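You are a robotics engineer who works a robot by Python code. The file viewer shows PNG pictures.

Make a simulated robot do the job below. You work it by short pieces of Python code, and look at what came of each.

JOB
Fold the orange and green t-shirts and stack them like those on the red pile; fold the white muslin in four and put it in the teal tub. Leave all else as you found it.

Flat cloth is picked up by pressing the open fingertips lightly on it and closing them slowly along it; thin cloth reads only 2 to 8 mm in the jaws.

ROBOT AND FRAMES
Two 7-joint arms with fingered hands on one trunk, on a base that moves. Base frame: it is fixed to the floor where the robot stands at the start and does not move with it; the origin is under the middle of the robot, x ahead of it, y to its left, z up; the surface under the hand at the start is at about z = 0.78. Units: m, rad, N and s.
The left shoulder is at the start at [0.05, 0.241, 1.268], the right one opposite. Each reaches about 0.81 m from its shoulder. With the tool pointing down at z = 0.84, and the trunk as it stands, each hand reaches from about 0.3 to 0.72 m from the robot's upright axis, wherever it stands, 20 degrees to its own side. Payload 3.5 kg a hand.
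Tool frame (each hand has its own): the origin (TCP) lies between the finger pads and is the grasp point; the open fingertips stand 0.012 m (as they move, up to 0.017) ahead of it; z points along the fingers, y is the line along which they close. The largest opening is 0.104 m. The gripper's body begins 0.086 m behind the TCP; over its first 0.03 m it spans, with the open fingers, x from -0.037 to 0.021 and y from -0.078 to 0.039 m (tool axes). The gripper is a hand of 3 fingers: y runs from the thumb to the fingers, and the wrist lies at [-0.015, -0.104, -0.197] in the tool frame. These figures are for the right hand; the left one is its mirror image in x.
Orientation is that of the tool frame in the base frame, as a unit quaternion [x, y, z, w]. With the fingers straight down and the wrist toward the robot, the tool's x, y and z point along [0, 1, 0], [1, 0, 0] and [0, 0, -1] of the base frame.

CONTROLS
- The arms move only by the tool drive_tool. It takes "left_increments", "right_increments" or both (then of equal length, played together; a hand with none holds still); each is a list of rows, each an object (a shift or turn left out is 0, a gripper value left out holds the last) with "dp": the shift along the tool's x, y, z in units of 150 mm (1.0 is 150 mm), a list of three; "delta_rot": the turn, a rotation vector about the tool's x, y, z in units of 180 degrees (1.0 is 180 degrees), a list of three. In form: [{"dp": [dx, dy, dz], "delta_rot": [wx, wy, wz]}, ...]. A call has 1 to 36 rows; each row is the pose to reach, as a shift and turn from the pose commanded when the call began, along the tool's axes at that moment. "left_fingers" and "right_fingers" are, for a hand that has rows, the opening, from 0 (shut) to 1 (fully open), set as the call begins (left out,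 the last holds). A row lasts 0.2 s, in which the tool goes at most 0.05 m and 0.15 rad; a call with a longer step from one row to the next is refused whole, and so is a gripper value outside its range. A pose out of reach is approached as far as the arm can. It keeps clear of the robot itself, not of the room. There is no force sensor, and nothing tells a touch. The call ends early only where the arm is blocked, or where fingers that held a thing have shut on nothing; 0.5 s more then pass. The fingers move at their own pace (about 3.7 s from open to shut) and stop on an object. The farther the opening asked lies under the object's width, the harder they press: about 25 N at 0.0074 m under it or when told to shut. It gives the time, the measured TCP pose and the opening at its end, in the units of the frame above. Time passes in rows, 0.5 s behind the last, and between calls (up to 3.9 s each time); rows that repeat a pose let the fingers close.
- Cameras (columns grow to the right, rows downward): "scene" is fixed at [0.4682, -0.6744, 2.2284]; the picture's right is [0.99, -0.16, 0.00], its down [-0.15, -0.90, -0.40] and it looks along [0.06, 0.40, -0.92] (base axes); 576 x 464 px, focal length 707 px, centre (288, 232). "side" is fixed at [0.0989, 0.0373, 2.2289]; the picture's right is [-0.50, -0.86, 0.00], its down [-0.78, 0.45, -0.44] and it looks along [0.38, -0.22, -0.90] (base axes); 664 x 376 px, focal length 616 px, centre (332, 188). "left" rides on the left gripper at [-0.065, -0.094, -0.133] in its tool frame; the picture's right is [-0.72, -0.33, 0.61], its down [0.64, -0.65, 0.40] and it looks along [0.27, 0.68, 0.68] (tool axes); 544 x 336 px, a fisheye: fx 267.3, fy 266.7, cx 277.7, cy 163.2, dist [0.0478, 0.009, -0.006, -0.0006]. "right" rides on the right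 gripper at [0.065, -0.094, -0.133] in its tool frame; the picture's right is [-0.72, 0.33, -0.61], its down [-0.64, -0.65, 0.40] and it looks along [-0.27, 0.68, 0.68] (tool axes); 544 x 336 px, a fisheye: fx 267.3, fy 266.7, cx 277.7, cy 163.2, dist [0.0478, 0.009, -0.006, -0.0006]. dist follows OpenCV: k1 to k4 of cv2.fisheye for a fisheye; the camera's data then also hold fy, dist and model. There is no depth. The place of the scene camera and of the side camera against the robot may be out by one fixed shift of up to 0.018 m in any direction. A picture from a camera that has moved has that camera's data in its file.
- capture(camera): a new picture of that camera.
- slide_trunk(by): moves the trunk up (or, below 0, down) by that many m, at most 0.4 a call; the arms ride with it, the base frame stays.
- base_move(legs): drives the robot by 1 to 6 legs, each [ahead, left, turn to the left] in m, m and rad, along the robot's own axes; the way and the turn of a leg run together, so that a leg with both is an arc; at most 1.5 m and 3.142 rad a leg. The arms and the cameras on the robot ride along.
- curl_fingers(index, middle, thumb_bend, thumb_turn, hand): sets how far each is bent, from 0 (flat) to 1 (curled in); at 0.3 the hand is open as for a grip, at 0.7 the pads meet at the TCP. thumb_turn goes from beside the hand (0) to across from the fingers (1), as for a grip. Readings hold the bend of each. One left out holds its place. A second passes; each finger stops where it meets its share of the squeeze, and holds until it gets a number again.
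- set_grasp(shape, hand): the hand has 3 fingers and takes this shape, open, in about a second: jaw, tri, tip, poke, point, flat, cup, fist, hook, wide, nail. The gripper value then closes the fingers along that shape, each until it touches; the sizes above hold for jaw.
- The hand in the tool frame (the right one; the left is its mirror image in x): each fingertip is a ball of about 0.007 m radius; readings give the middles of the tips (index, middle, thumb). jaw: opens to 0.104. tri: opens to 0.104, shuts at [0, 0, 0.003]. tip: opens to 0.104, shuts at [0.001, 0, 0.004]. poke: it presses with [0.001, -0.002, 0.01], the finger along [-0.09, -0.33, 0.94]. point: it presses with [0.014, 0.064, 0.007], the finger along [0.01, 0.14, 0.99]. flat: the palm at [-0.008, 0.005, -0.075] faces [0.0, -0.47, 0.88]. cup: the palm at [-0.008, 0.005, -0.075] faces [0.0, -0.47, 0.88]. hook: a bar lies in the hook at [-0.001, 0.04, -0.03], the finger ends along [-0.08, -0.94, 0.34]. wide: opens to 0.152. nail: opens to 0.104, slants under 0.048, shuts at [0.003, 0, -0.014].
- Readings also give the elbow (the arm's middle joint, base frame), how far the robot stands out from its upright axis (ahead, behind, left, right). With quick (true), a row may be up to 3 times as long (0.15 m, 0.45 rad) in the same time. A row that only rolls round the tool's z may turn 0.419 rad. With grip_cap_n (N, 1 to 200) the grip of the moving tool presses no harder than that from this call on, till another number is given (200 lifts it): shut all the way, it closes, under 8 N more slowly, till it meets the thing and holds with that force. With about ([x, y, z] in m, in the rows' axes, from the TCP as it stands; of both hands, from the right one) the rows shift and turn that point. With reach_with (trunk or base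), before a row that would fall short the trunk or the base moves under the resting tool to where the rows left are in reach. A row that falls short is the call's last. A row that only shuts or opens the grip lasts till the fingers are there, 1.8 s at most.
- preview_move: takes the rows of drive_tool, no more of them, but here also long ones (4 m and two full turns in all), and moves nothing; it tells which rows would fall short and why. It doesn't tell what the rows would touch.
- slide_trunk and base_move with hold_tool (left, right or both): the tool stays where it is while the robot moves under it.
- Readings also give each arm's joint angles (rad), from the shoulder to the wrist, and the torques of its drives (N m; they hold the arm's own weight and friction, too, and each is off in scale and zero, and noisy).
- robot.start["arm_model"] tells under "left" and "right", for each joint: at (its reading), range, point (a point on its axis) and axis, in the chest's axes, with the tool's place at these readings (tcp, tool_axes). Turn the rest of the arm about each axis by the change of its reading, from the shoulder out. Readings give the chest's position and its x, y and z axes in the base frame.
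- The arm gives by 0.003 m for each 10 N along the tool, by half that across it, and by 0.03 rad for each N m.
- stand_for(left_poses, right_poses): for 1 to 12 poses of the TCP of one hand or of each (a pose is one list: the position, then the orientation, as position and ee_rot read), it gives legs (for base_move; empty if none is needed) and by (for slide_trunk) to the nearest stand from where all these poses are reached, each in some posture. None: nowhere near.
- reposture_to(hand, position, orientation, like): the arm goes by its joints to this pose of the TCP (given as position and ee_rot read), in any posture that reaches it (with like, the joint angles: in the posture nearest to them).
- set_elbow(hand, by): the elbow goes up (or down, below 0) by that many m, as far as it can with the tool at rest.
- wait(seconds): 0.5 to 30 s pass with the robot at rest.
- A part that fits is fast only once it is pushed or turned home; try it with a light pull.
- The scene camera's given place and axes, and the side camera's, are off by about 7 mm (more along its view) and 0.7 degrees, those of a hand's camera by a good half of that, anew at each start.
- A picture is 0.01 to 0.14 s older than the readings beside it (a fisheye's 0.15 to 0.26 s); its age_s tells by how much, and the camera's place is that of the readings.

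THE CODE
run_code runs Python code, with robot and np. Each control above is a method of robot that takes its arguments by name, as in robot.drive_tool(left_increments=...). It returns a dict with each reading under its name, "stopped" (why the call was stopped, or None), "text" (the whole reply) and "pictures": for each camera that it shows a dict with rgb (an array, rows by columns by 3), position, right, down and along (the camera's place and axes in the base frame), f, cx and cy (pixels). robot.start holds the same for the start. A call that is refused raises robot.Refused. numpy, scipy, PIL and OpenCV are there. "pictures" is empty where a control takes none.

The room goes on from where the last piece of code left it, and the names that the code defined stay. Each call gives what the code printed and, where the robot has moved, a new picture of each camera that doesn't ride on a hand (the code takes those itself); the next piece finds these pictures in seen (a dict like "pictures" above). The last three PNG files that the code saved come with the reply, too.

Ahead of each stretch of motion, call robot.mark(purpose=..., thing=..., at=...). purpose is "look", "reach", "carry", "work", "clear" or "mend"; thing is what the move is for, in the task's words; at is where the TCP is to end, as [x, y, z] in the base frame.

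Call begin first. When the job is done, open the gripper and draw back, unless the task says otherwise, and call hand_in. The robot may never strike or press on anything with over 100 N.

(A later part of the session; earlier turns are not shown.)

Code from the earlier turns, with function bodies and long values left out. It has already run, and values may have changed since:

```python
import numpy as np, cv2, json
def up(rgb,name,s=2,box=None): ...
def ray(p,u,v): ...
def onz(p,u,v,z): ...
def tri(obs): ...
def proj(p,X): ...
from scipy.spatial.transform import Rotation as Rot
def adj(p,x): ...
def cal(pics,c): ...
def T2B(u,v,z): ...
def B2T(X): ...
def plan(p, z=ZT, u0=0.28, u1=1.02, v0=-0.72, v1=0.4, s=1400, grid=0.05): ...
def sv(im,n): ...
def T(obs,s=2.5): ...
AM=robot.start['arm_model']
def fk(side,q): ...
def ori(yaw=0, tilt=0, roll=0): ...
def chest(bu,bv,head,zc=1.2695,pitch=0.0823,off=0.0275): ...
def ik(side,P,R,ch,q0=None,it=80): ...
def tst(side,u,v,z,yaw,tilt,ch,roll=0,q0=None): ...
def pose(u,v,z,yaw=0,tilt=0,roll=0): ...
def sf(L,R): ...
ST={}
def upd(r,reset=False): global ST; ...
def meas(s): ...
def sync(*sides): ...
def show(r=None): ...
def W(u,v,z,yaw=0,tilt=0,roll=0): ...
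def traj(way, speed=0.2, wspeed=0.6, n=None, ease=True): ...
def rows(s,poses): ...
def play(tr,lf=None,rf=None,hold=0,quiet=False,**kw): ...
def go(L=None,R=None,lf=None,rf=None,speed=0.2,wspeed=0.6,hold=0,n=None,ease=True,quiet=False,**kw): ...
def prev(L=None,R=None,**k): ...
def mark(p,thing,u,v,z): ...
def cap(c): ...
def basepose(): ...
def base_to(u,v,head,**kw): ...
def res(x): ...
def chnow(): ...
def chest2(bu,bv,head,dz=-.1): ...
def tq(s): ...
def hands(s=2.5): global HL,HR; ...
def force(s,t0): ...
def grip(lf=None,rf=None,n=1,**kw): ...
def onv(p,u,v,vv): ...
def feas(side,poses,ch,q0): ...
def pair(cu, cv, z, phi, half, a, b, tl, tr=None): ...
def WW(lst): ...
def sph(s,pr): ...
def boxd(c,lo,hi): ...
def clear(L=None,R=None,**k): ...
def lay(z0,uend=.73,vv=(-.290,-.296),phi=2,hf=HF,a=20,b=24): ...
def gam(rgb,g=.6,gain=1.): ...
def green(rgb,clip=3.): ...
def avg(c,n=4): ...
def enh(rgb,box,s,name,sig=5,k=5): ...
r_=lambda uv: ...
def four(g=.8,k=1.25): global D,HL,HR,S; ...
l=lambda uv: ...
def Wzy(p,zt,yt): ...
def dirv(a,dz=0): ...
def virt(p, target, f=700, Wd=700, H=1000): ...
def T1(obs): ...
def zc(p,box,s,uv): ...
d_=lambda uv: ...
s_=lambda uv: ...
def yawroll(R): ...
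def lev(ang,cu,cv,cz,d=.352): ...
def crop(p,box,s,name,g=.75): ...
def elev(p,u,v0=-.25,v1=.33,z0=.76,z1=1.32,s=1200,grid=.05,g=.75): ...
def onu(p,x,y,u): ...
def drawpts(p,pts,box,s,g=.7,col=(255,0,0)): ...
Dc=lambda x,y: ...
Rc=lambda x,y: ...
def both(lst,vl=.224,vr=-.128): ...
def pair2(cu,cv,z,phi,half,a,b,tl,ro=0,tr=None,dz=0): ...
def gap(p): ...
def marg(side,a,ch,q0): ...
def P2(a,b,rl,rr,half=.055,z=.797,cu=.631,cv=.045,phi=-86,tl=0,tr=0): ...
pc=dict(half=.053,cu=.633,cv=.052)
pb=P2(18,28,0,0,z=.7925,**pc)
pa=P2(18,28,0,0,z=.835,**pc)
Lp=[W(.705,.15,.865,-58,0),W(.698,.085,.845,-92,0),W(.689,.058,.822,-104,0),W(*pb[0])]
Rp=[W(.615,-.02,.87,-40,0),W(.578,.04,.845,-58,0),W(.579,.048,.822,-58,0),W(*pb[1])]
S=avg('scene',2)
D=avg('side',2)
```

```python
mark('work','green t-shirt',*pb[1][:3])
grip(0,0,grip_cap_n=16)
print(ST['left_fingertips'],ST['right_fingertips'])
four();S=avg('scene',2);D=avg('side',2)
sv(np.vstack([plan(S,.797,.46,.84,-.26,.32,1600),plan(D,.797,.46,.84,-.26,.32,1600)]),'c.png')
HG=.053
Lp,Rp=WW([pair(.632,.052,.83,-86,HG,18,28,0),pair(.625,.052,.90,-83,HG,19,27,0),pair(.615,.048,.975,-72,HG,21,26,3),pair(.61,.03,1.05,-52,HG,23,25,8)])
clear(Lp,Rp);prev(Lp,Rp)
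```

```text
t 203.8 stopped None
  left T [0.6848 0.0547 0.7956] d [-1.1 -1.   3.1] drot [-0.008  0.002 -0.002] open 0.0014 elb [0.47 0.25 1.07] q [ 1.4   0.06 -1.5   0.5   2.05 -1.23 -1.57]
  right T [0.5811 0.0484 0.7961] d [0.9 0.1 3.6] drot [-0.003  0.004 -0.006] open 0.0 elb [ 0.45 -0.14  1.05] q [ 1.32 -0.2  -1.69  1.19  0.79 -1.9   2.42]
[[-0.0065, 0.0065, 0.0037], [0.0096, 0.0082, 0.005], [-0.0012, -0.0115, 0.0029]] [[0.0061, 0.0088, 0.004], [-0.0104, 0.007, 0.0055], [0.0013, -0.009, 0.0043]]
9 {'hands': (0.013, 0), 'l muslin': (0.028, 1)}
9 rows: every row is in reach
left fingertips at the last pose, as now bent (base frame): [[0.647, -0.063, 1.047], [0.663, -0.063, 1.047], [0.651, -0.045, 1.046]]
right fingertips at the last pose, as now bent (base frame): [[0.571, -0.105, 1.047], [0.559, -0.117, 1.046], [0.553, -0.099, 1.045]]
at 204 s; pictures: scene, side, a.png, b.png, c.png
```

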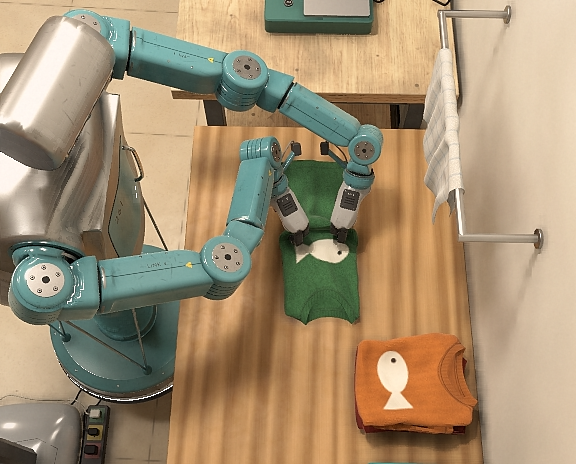

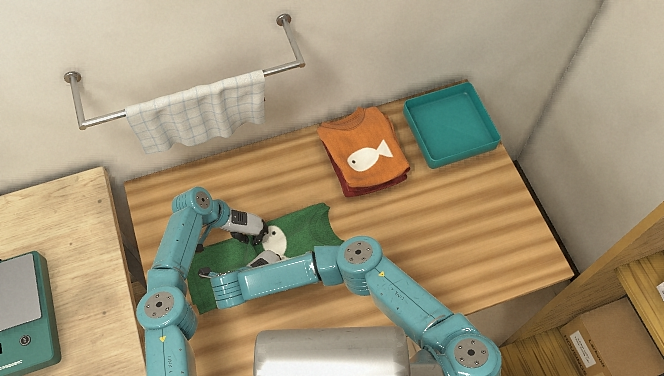

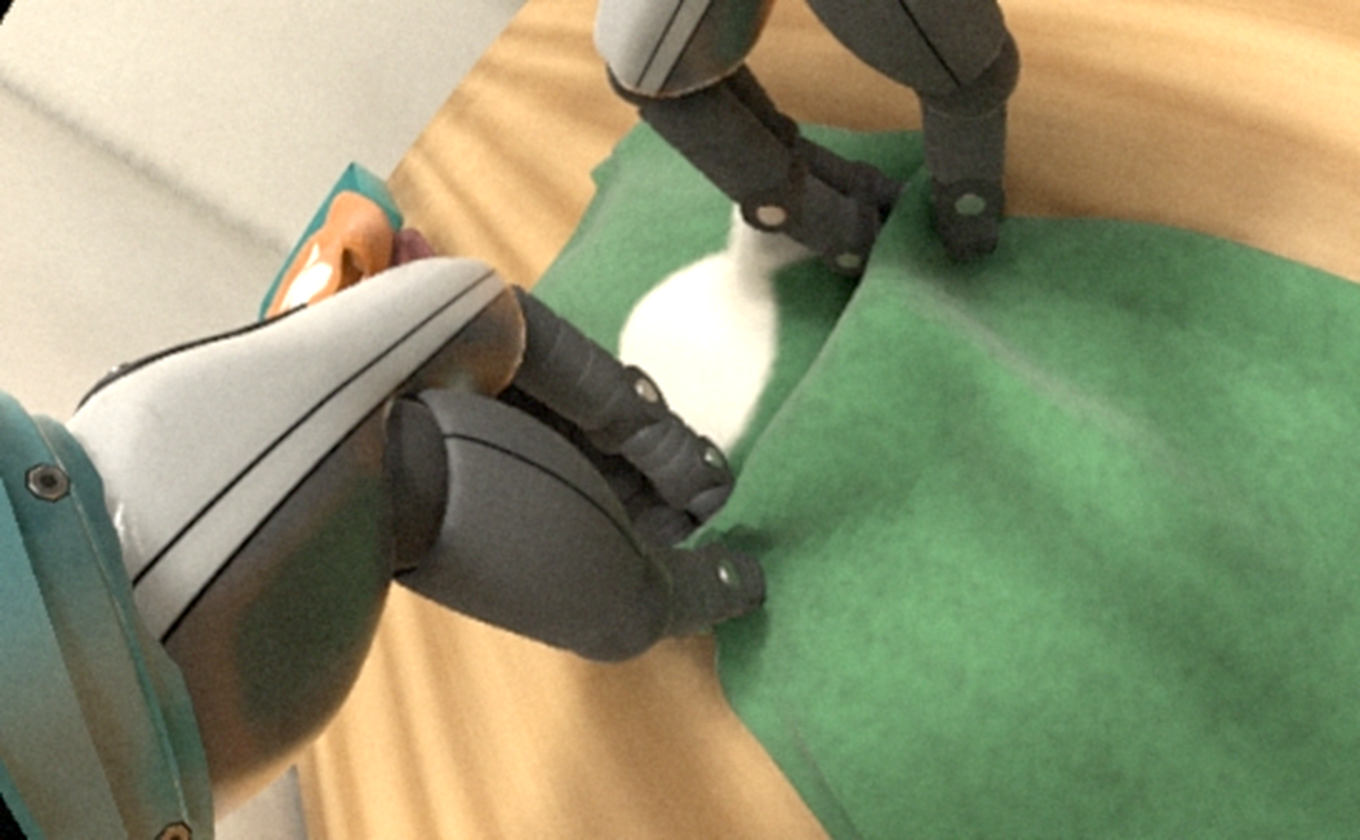

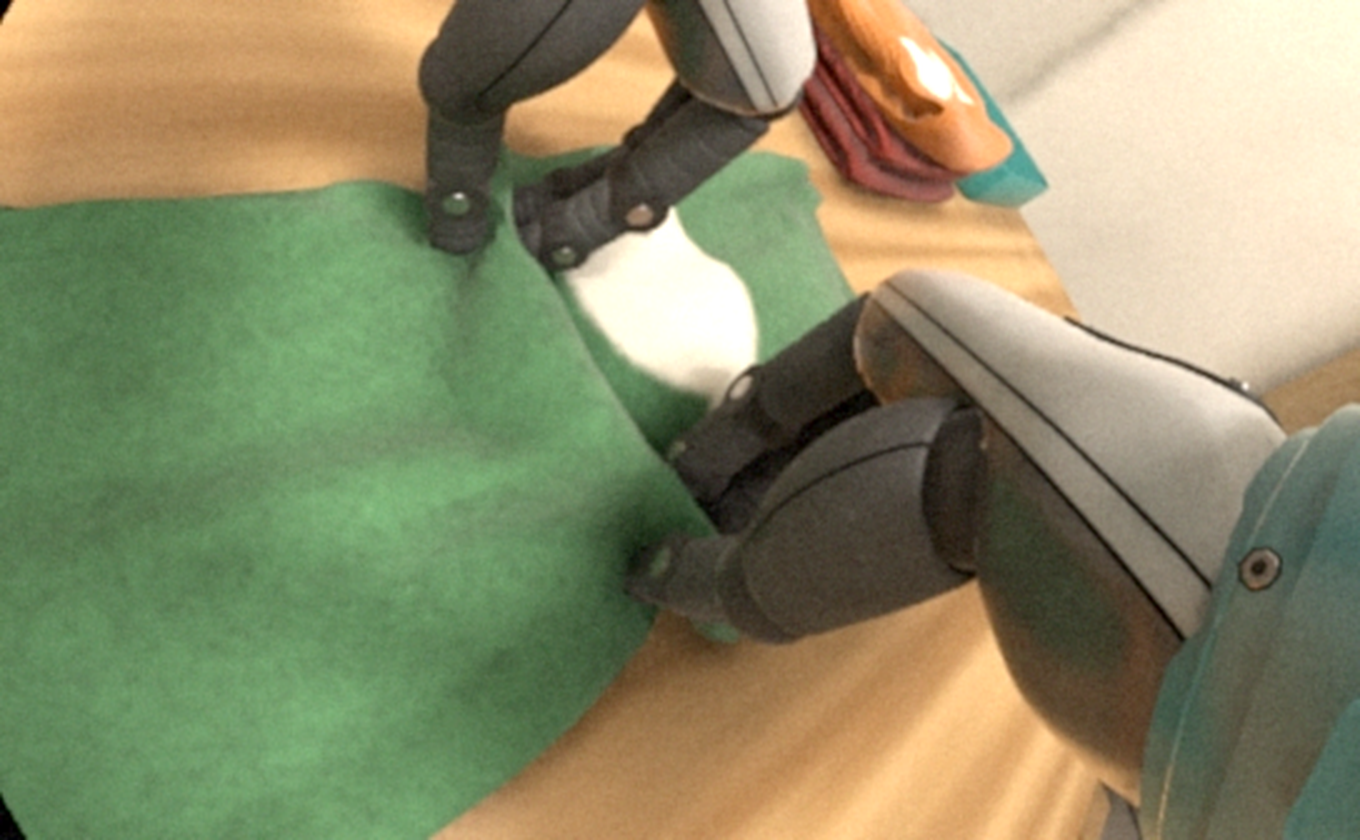

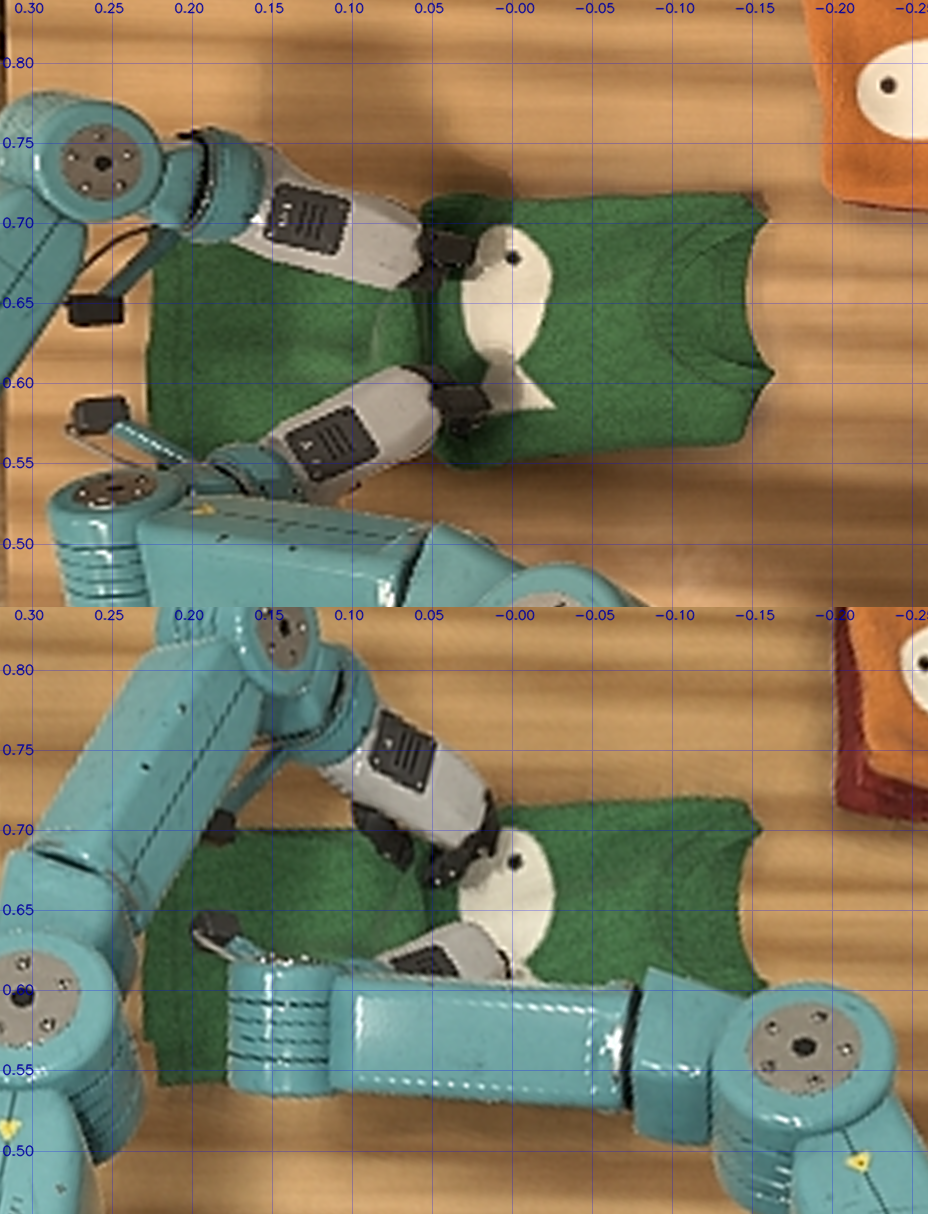

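```python
lst=[pair(.632,.052,.83,-86,HG,18,28,0),pair(.625,.052,.90,-84,HG,19,27,0),pair(.615,.05,.98,-77,HG,21,26,2),pair(.61,.035,1.05,-58,HG,23,25,7),pair(.625,-.03,1.085,-25,HG,24,24,16),pair(.655,-.10,1.095,-2,HG,24,24,24)]
Lp,Rp=WW(lst);clear(Lp,Rp);prev(Lp,Rp)
mark('carry','green t-shirt',*lst[-1][1][:3])
go(Lp,Rp,speed=[.07,.12,.13,.14,.14,.14],wspeed=.55)
print(ST['left_fingertips'],ST['right_fingertips'])
four();S=avg('scene',2);D=avg('side',2);crop(S,(260,180,500,450),4,'c.png')
```

```text
17 {'hands': (0.013, 2), 'l muslin': (0.027, 1)}
17 rows: every row is in reach
left fingertips at the last pose, as now bent (base frame): [[0.641, -0.174, 1.094], [0.651, -0.161, 1.095], [0.631, -0.159, 1.088]]
right fingertips at the last pose, as now bent (base frame): [[0.624, -0.258, 1.096], [0.626, -0.276, 1.093], [0.609, -0.268, 1.088]]
t 208.8 stopped None
  left T [ 0.6568 -0.0467  1.0954] d [-0.1  0.4  0.4] drot [-0.001  0.001 -0.005] open 0.0007 elb [0.47 0.32 1.26] q [ 2.08  0.3  -1.72  1.88  0.8  -1.08  1.46]
  right T [ 0.6527 -0.1516  1.0956] d [-0.5  1.4  0.6] drot [0.003 0.    0.001] open 0.0 elb [ 0.35 -0.47  1.24] q [ 2.19  1.03 -1.86  2.2   0.92 -0.84  1.13]
[[-0.0065, 0.0065, 0.0037], [0.0095, 0.0094, 0.004], [0.0025, -0.0104, 0.0034]] [[0.0074, 0.0106, 0.0049], [-0.0099, 0.0065, 0.0051], [0.004, -0.008, 0.003]]
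at 211 s; pictures: scene, side, a.png, b.png, c.png
```

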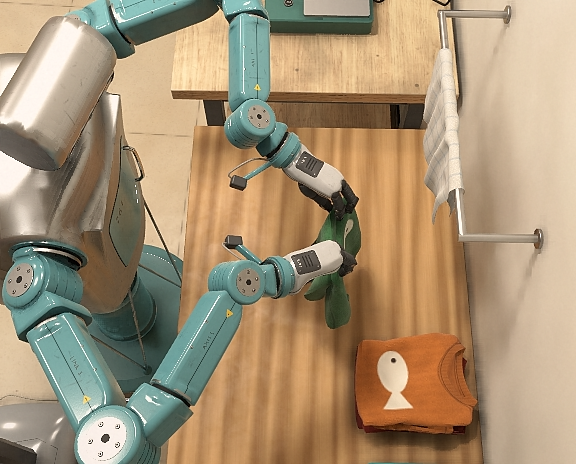

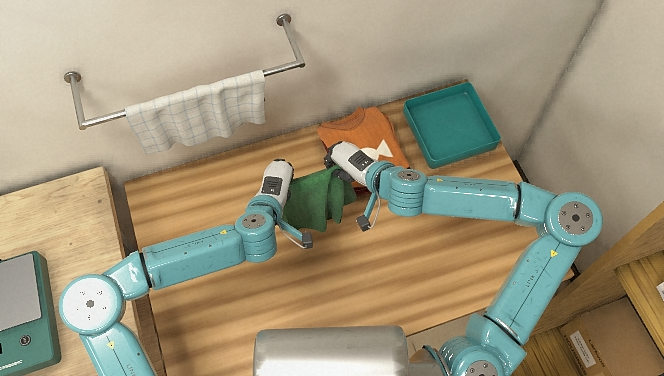

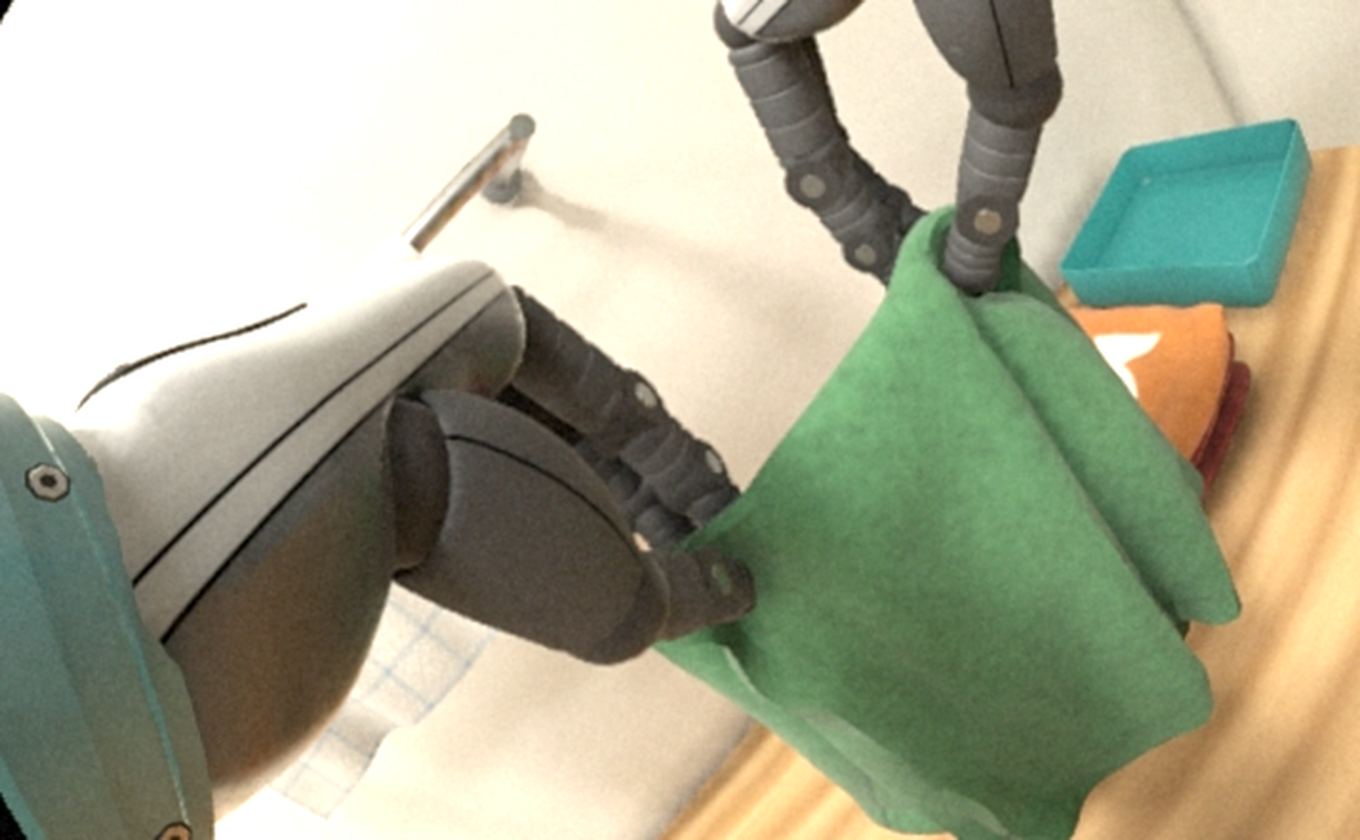

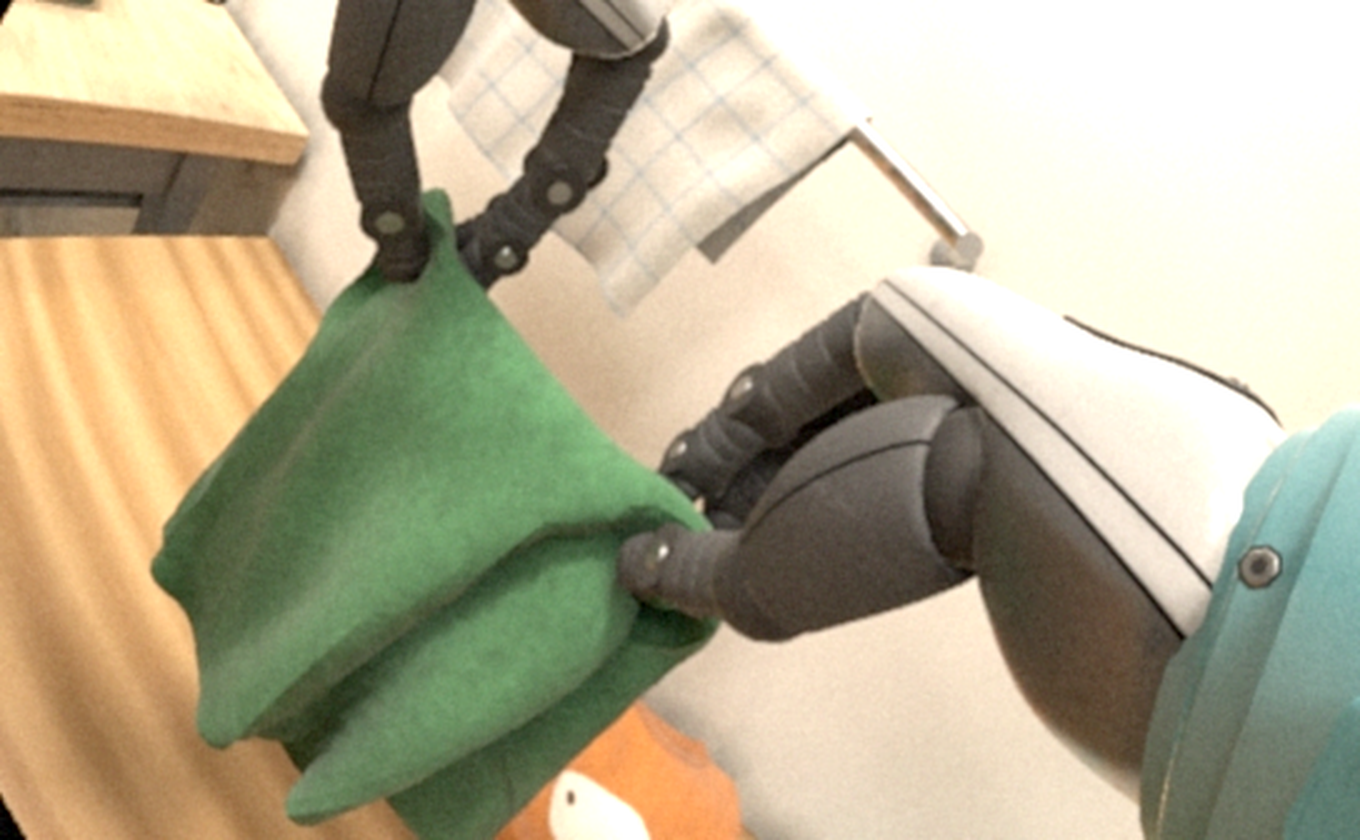

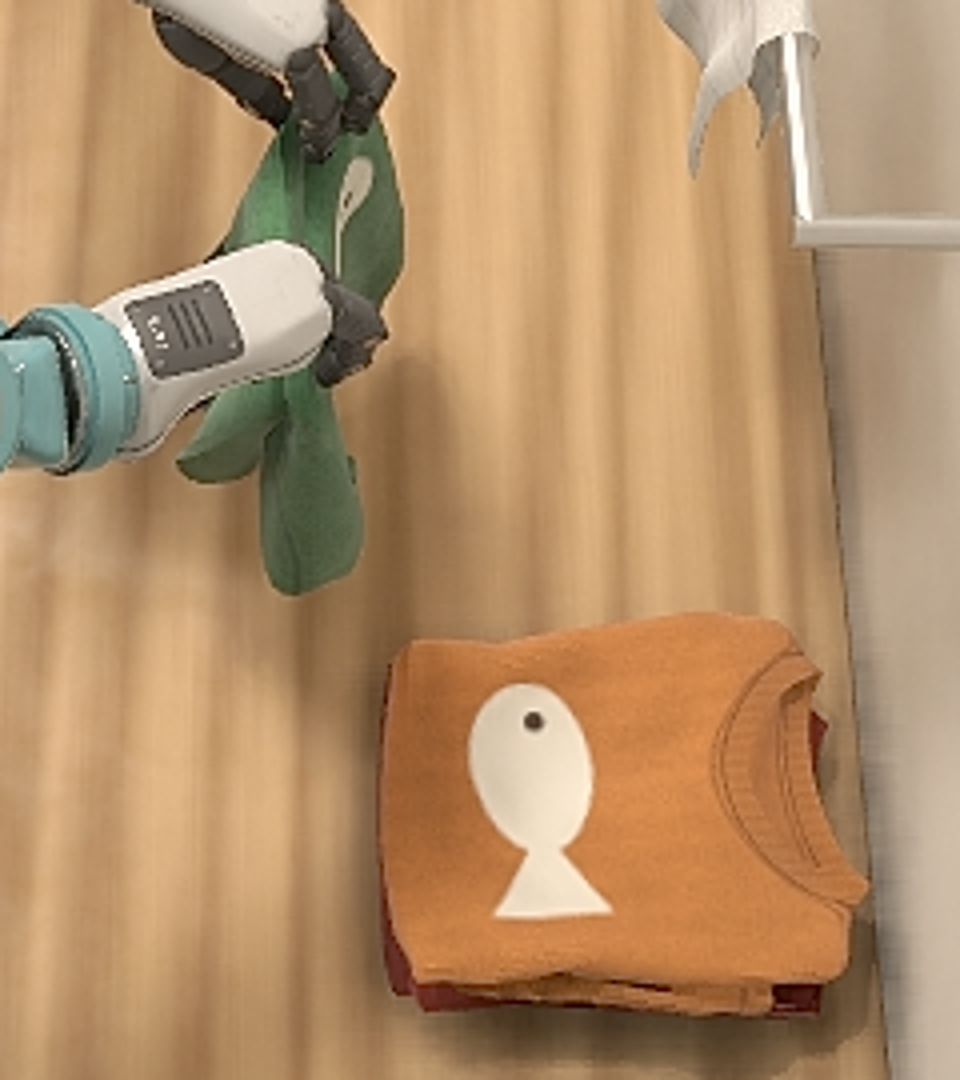

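```python
HL=avg('left',2);HR=avg('right',2);D=avg('side',3);S=avg('scene',3)
for n,a,b in[('A',(1210,712),(215,745)),('B',(1240,612),(292,815)),('C',(1070,838),(155,572))]:
    print(n,T([(HL,*a),(HR,*b)]))
crop(D,(260,140,400,250),8,'a.png',.65);crop(S,(290,190,380,340),7,'b.png',.65)
sv(np.hstack([plan(S,.85,.66,.98,-.44,-.14,2200,.02),plan(D,.85,.66,.98,-.44,-.14,2200,.02)]),'c.png')
```

```text
A (array([ 0.5978, -0.1074,  0.9109]), array([0.0013, 0.0013]))
B (array([ 0.603 , -0.1456,  0.9189]), array([0.0009, 0.0009]))
C (array([ 0.6101, -0.0403,  0.9267]), array([0.0005, 0.0005]))
at 211 s; pictures: a.png, b.png, c.png
```

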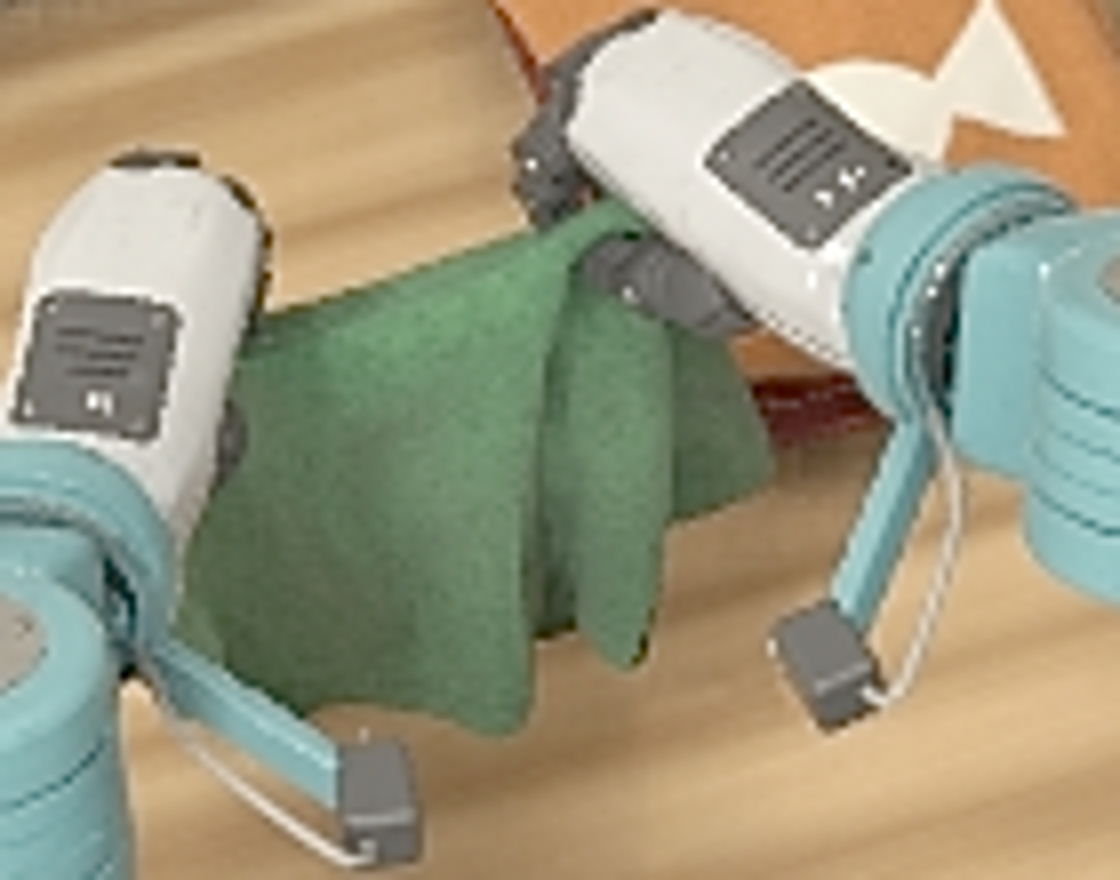

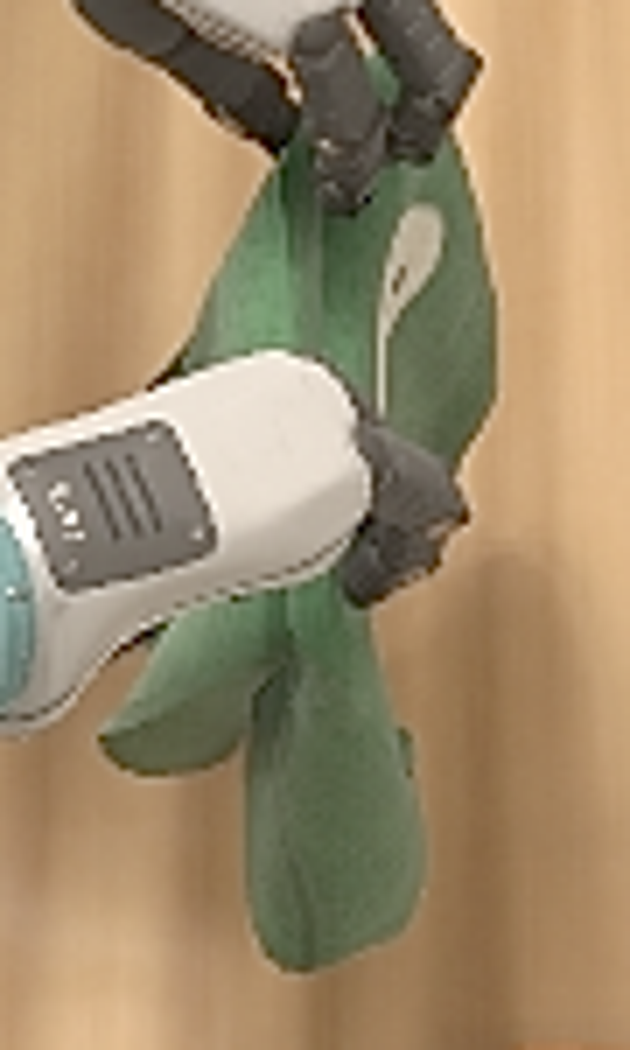

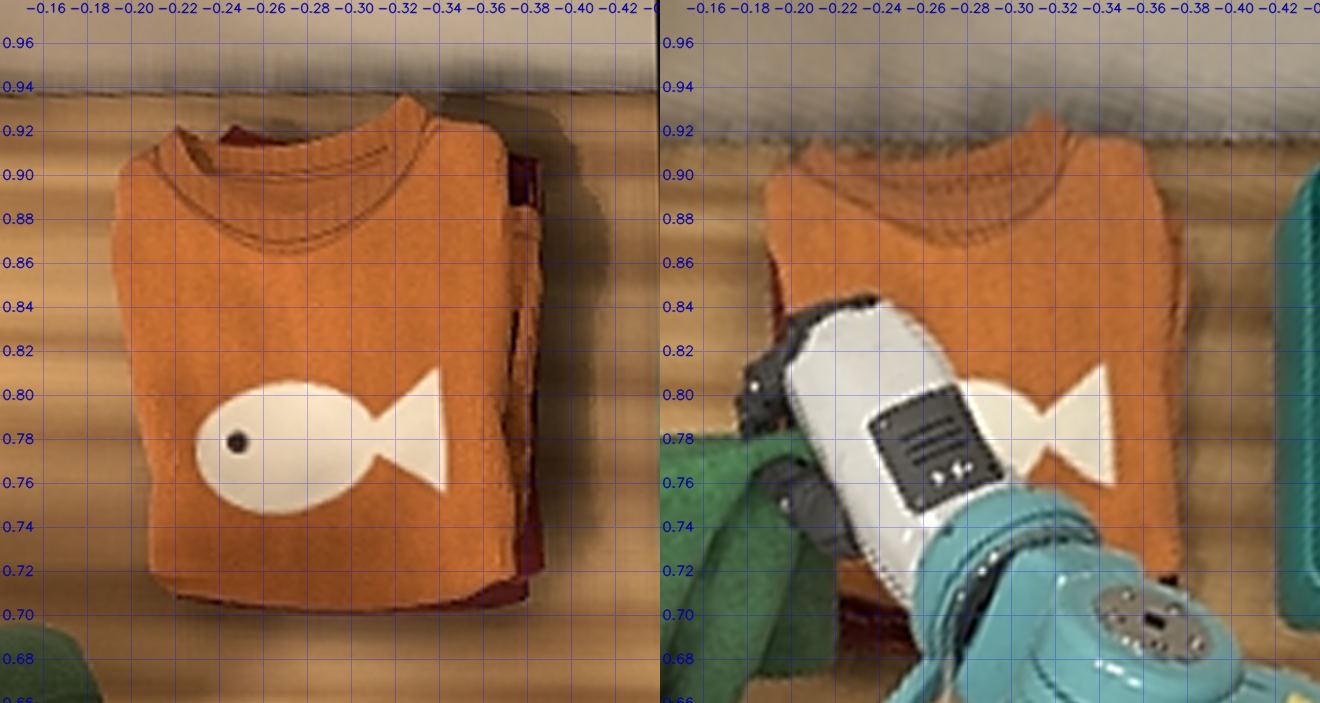

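```python
print('shoulder',T1([(D,260+775/8-.5,140+470/8-.5),(S,290+300/7-.5,190+970/7-.5)]))
mark('carry','green t-shirt',.69,-.305,1.095)
base_to(.187,-.022,-12.5);show()
def pair3(cu,cv,z,phi,half,a,b,tilt):
    l_,r2=pair(cu,cv,z,phi,half,a,b,0);ax=T2B(-np.sin(np.radians(phi)),np.cos(np.radians(phi)),0)
    Rm=Rot.from_rotvec(-ax*np.radians(tilt)).as_matrix()
    return [(W(*x_)[0],Rm@W(*x_)[1]) for x_ in(l_,r2)]
def W3(lst): return [p[0] for p in lst],[p[1] for p in lst]
HG=.054
lst=[pair3(.79,-.275,1.105,-8,HG,21,27,30),pair3(.885,-.287,1.10,-1,HG,21,27,38),pair3(.915,-.288,1.078,0,HG,21,27,40),pair3(.912,-.288,1.055,0,HG,21,27,40),pair3(.897,-.288,1.03,0,HG,21,27,39)]
Lp,Rp=W3(lst);print(B2T(Lp[-1][1][:,2]).round(2));clear(Lp,Rp);prev(Lp,Rp)
lst2=[pair3(.86,-.288,.992,0,HG,21,27,38),pair3(.80,-.288,.935,0,HG,21,27,37),pair3(.745,-.288,.89,0,HG,21,27,36),pair3(.72,-.288,.876,0,HG,21,27,35)]
L2,R2=W3(lst2);clear(Lp+L2,Rp+R2);prev(Lp+L2,Rp+R2)
```

```text
shoulder (array([ 0.6544, -0.2056,  0.9125]), array([0.0026, 0.0026]))
base [  0.19   -0.02  -12.683] None
t 212.1 stopped None
  left T [ 0.7102 -0.2027  1.0946] d [0. 0. 0.] drot [0. 0. 0.] open 0.0007 elb [0.6  0.2  1.26] q [ 2.08  0.3  -1.72  1.88  0.8  -1.08  1.45]
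  right T [ 0.6839 -0.3048  1.095 ] d [0. 0. 0.] drot [0. 0. 0.] open 0.0 elb [ 0.32 -0.55  1.24] q [ 2.19  1.03 -1.86  2.19  0.91 -0.84  1.13]
[ 0.63 -0.   -0.78]
9 {'hands': (0.019, 4), 'l rail': (0.038, 5), 'l bracket': (0.038, 5), 'l wall': (0.012, 6), 'r wall': (0.013, 6)}
9 rows: every row is in reach
left fingertips at the last pose, as now bent (base frame): [[0.843, -0.4, 1.029], [0.853, -0.387, 1.035], [0.836, -0.384, 1.023]]
right fingertips at the last pose, as now bent (base frame): [[0.83, -0.488, 1.03], [0.83, -0.505, 1.033], [0.816, -0.497, 1.023]]
15 {'hands': (0.019, 4), 'l rail': (0.038, 5), 'l bracket': (0.038, 5), 'l wall': (0.012, 6), 'r wall': (0.012, 6)}
15 rows: every row is in reach
left fingertips at the last pose, as now bent (base frame): [[0.669, -0.368, 0.875], [0.679, -0.355, 0.88], [0.661, -0.353, 0.869]]
right fingertips at the last pose, as now bent (base frame): [[0.656, -0.456, 0.876], [0.656, -0.473, 0.878], [0.641, -0.465, 0.869]]
at 212 s; pictures: scene, side
```

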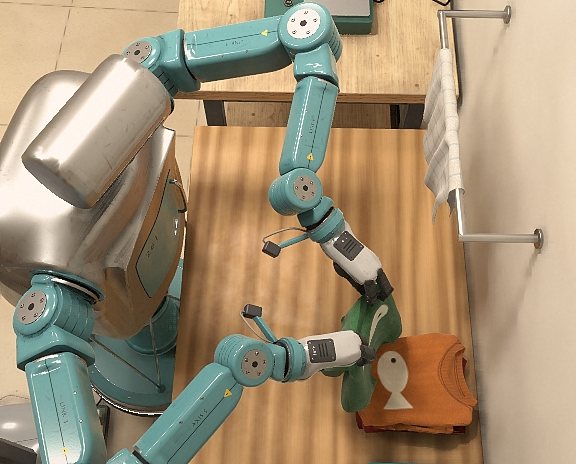

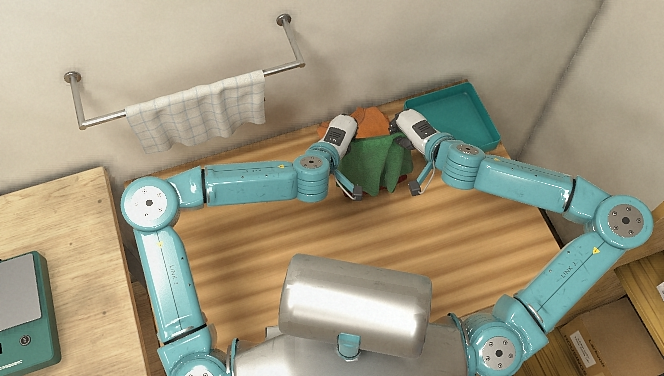

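```python
lst=[pair3(.79,-.275,1.105,-8,HG,21,27,30),pair3(.88,-.287,1.103,-1,HG,21,27,38),pair3(.912,-.288,1.088,0,HG,21,27,41),pair3(.911,-.288,1.062,0,HG,21,27,41)]
Lp,Rp=W3(lst);clear(Lp,Rp)
mark('carry','green t-shirt',.911,-.342,1.062)
go(Lp,Rp,speed=[.13,.11,.07,.05])
four();S=avg('scene',3);D=avg('side',2);crop(S,(390,290,500,450),6,'c.png')
```

```text
8 {'hands': (0.019, 4), 'l rail': (0.038, 5), 'l bracket': (0.038, 5), 'l wall': (0.015, 6), 'r wall': (0.016, 6)}
t 216.1 stopped None
  left T [ 0.9102 -0.2353  1.0622] d [-0.8 -1.3  0.2] drot [0.001 0.003 0.003] open 0.0004 elb [0.59 0.07 1.16] q [ 1.72 -0.11 -1.61  0.9   0.27 -1.02  1.22]
  right T [ 0.9106 -0.3405  1.0629] d [-0.4  1.5  0.9] drot [0.005 0.003 0.005] open 0.0 elb [ 0.45 -0.46  1.21] q [ 1.92  0.54 -1.98  1.14  1.24 -0.06  0.31]
at 217 s; pictures: scene, side, a.png, b.png, c.png
```

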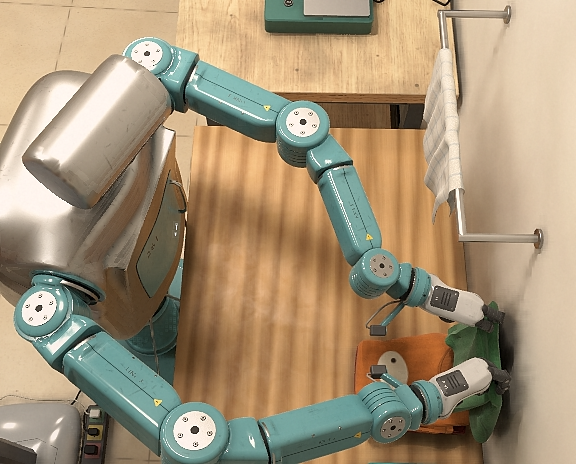

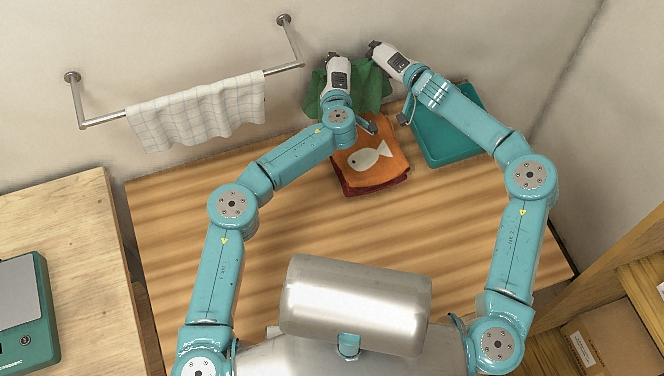

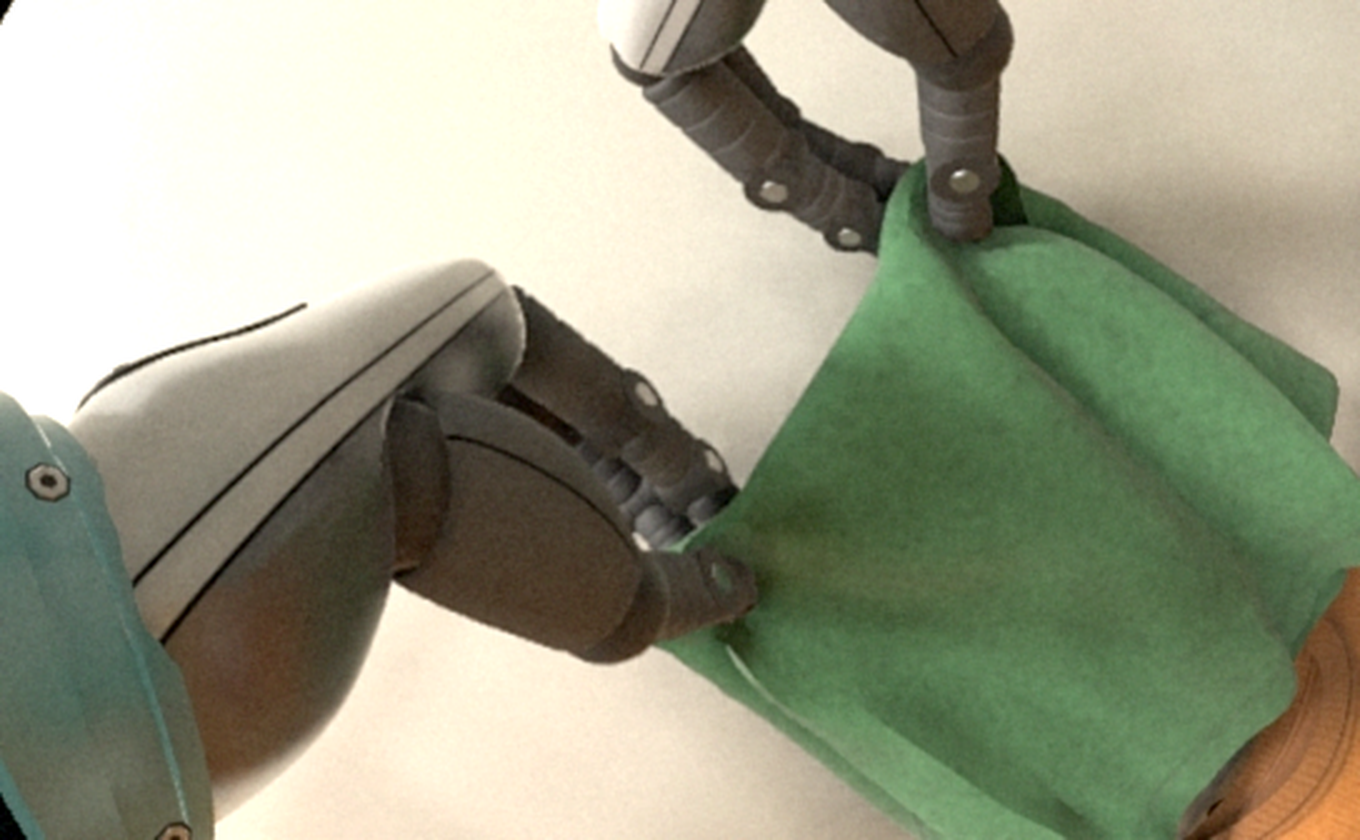

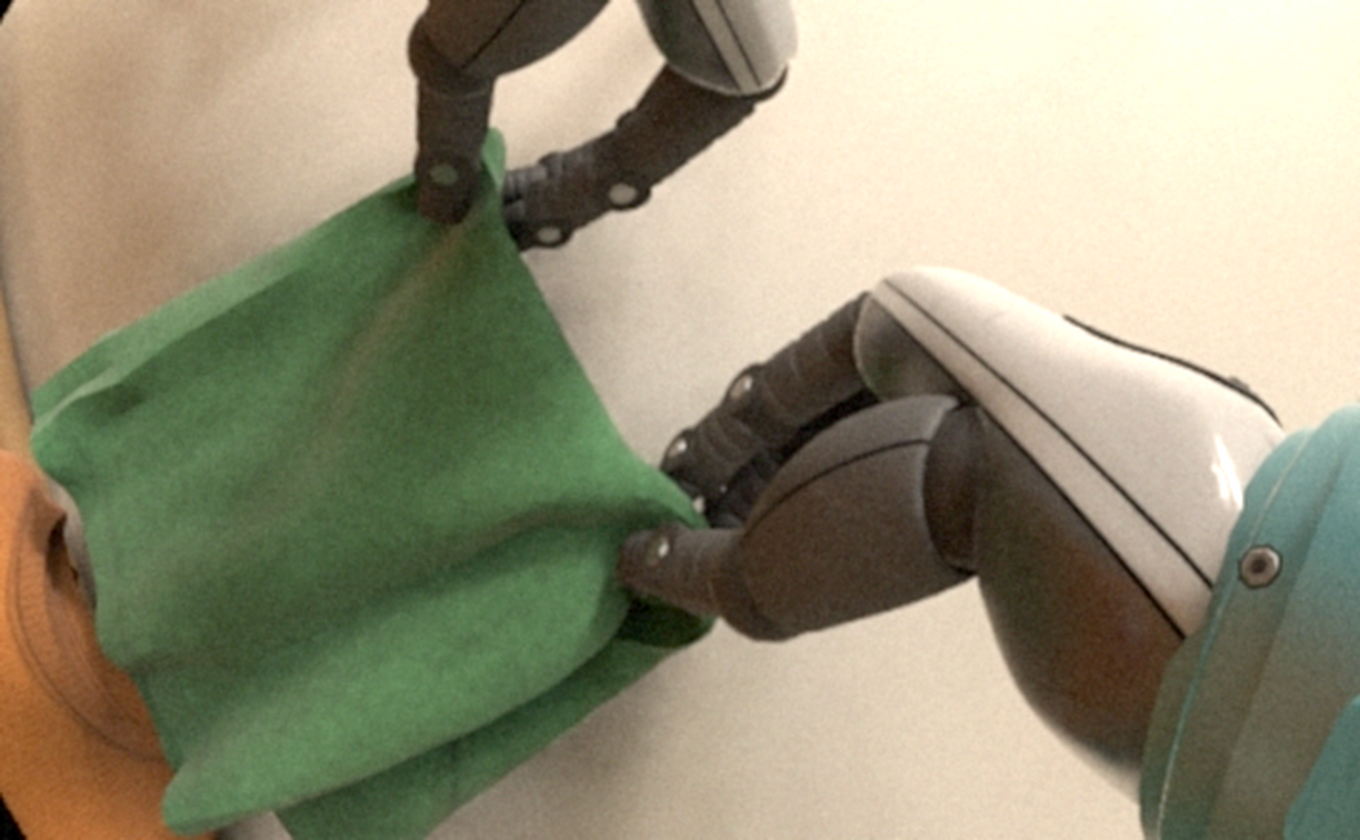

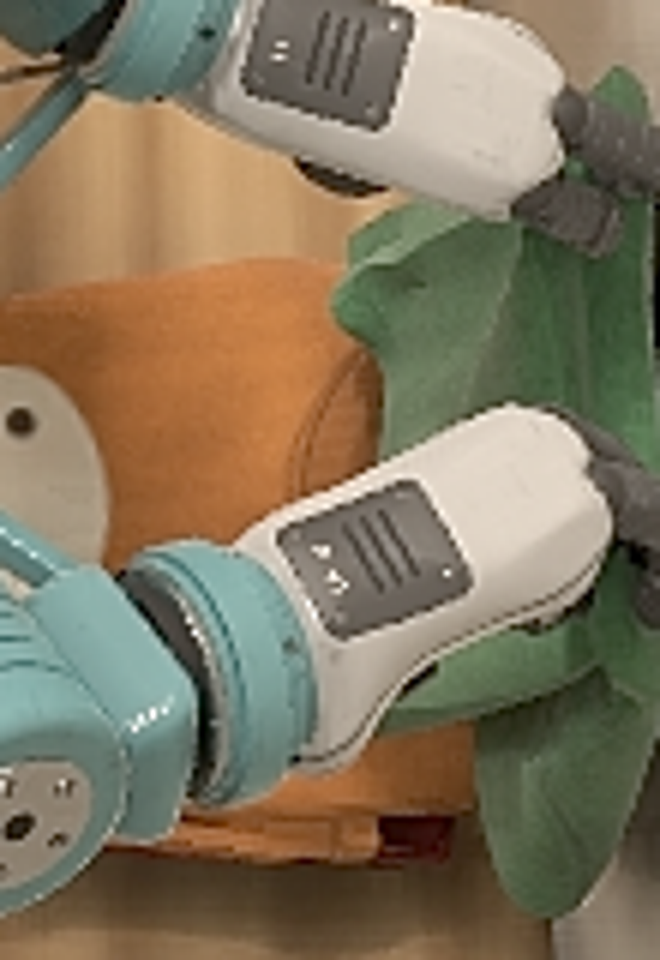

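```python
print(T([(HL,1293,690),(HR,112,660)]),T([(HL,1180,835),(HR,78,500)]))
Sc=lambda x,y:(S,390+x/6-.5,290+y/6-.5)
print('left hem corner',T1([Sc(335,305),(HR,33/2.5-.5,445/2.5-.5)]))
crop(D,(285,40,425,160),7,'a.png',.65)
```

```text
(array([ 0.8817, -0.292 ,  0.88  ]), array([0.0008, 0.0008])) (array([ 0.8913, -0.2343,  0.8789]), array([0.0034, 0.0034]))
left hem corner (array([ 0.8757, -0.2172,  0.889 ]), array([0.0002, 0.0002]))
at 217 s; pictures: a.png
```

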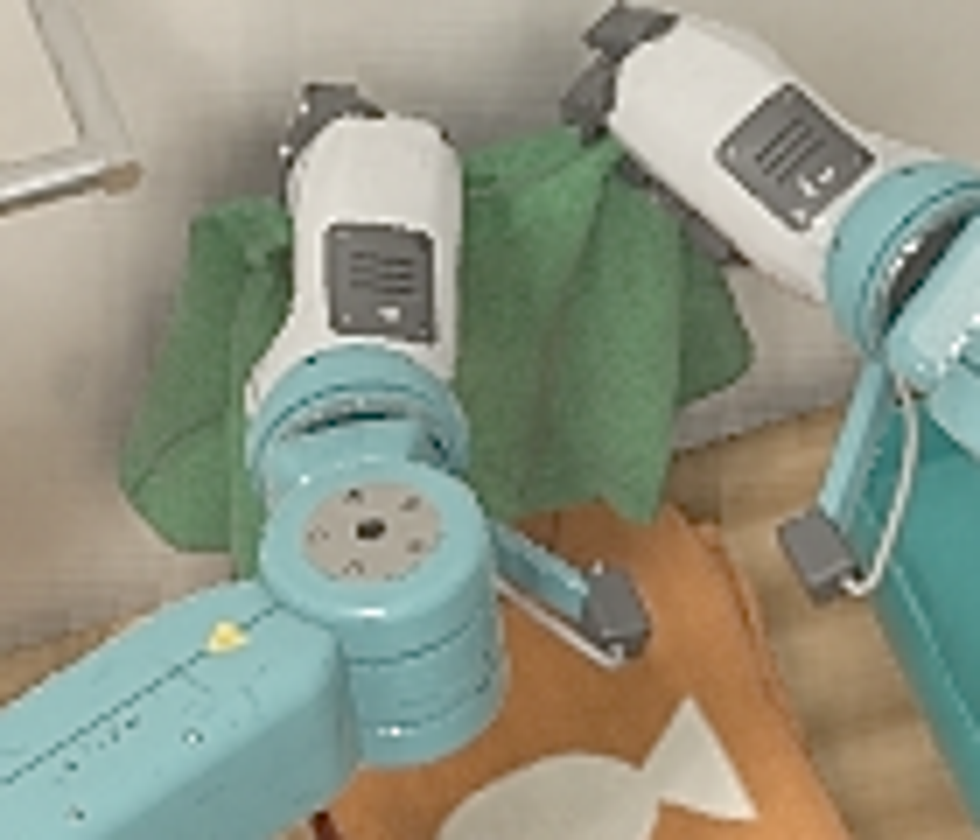

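```python
print(onu(D,285+122/7-.5,40+470/7-.5,.925),onu(D,285+752/7-.5,40+355/7-.5,.925),T1([Sc(548,915),(D,285+752/7-.5,40+355/7-.5)]))
lst=[pair3(.908,-.288,1.04,0,HG,21,27,41),pair3(.891,-.288,1.016,0,HG,21,27,40),pair3(.853,-.288,.981,0,HG,21,27,38),pair3(.80,-.288,.936,0,HG,21,27,34),pair3(.748,-.288,.898,0,HG,21,27,28)]
Lp,Rp=W3(lst);clear(Lp,Rp);prev(Lp,Rp)
mark('carry','green t-shirt',.748,-.342,.898)
go(Lp,Rp,speed=[.05,.07,.09,.09,.08])
four();S=avg('scene',3);D=avg('side',3)
sv(np.hstack([plan(S,.87,.64,.98,-.44,-.14,2200,.02),plan(D,.87,.64,.98,-.44,-.14,2200,.02)]),'c.png')
```

```text
[ 0.925  -0.1618  0.9312] [ 0.925  -0.4067  0.8867] (array([ 0.9268, -0.4062,  0.8861]), array([0.0015, 0.0015]))
7 {'hands': (0.019, 0), 'l wall': (0.018, 0), 'r wall': (0.019, 0)}
7 rows: every row is in reach
left fingertips at the last pose, as now bent (base frame): [[0.696, -0.373, 0.896], [0.707, -0.36, 0.9], [0.688, -0.357, 0.892]]
right fingertips at the last pose, as now bent (base frame): [[0.684, -0.46, 0.897], [0.684, -0.478, 0.899], [0.668, -0.469, 0.892]]
t 220.9 stopped None
  left T [ 0.7483 -0.2344  0.8978] d [ 0.3 -0.4 -0.2] drot [-0.004 -0.003 -0.001] open 0.0004 elb [0.58 0.1  1.06] q [ 1.35 -0.03 -1.59  1.42  0.08 -1.43  1.38]
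  right T [ 0.7484 -0.3408  0.8986] d [0.4 1.2 0.6] drot [-0.004 -0.     0.003] open 0.0 elb [ 0.34 -0.54  1.08] q [ 1.26  0.95 -1.39  1.78  0.57 -0.43  0.54]
at 221 s; pictures: scene, side, a.png, b.png, c.png
```

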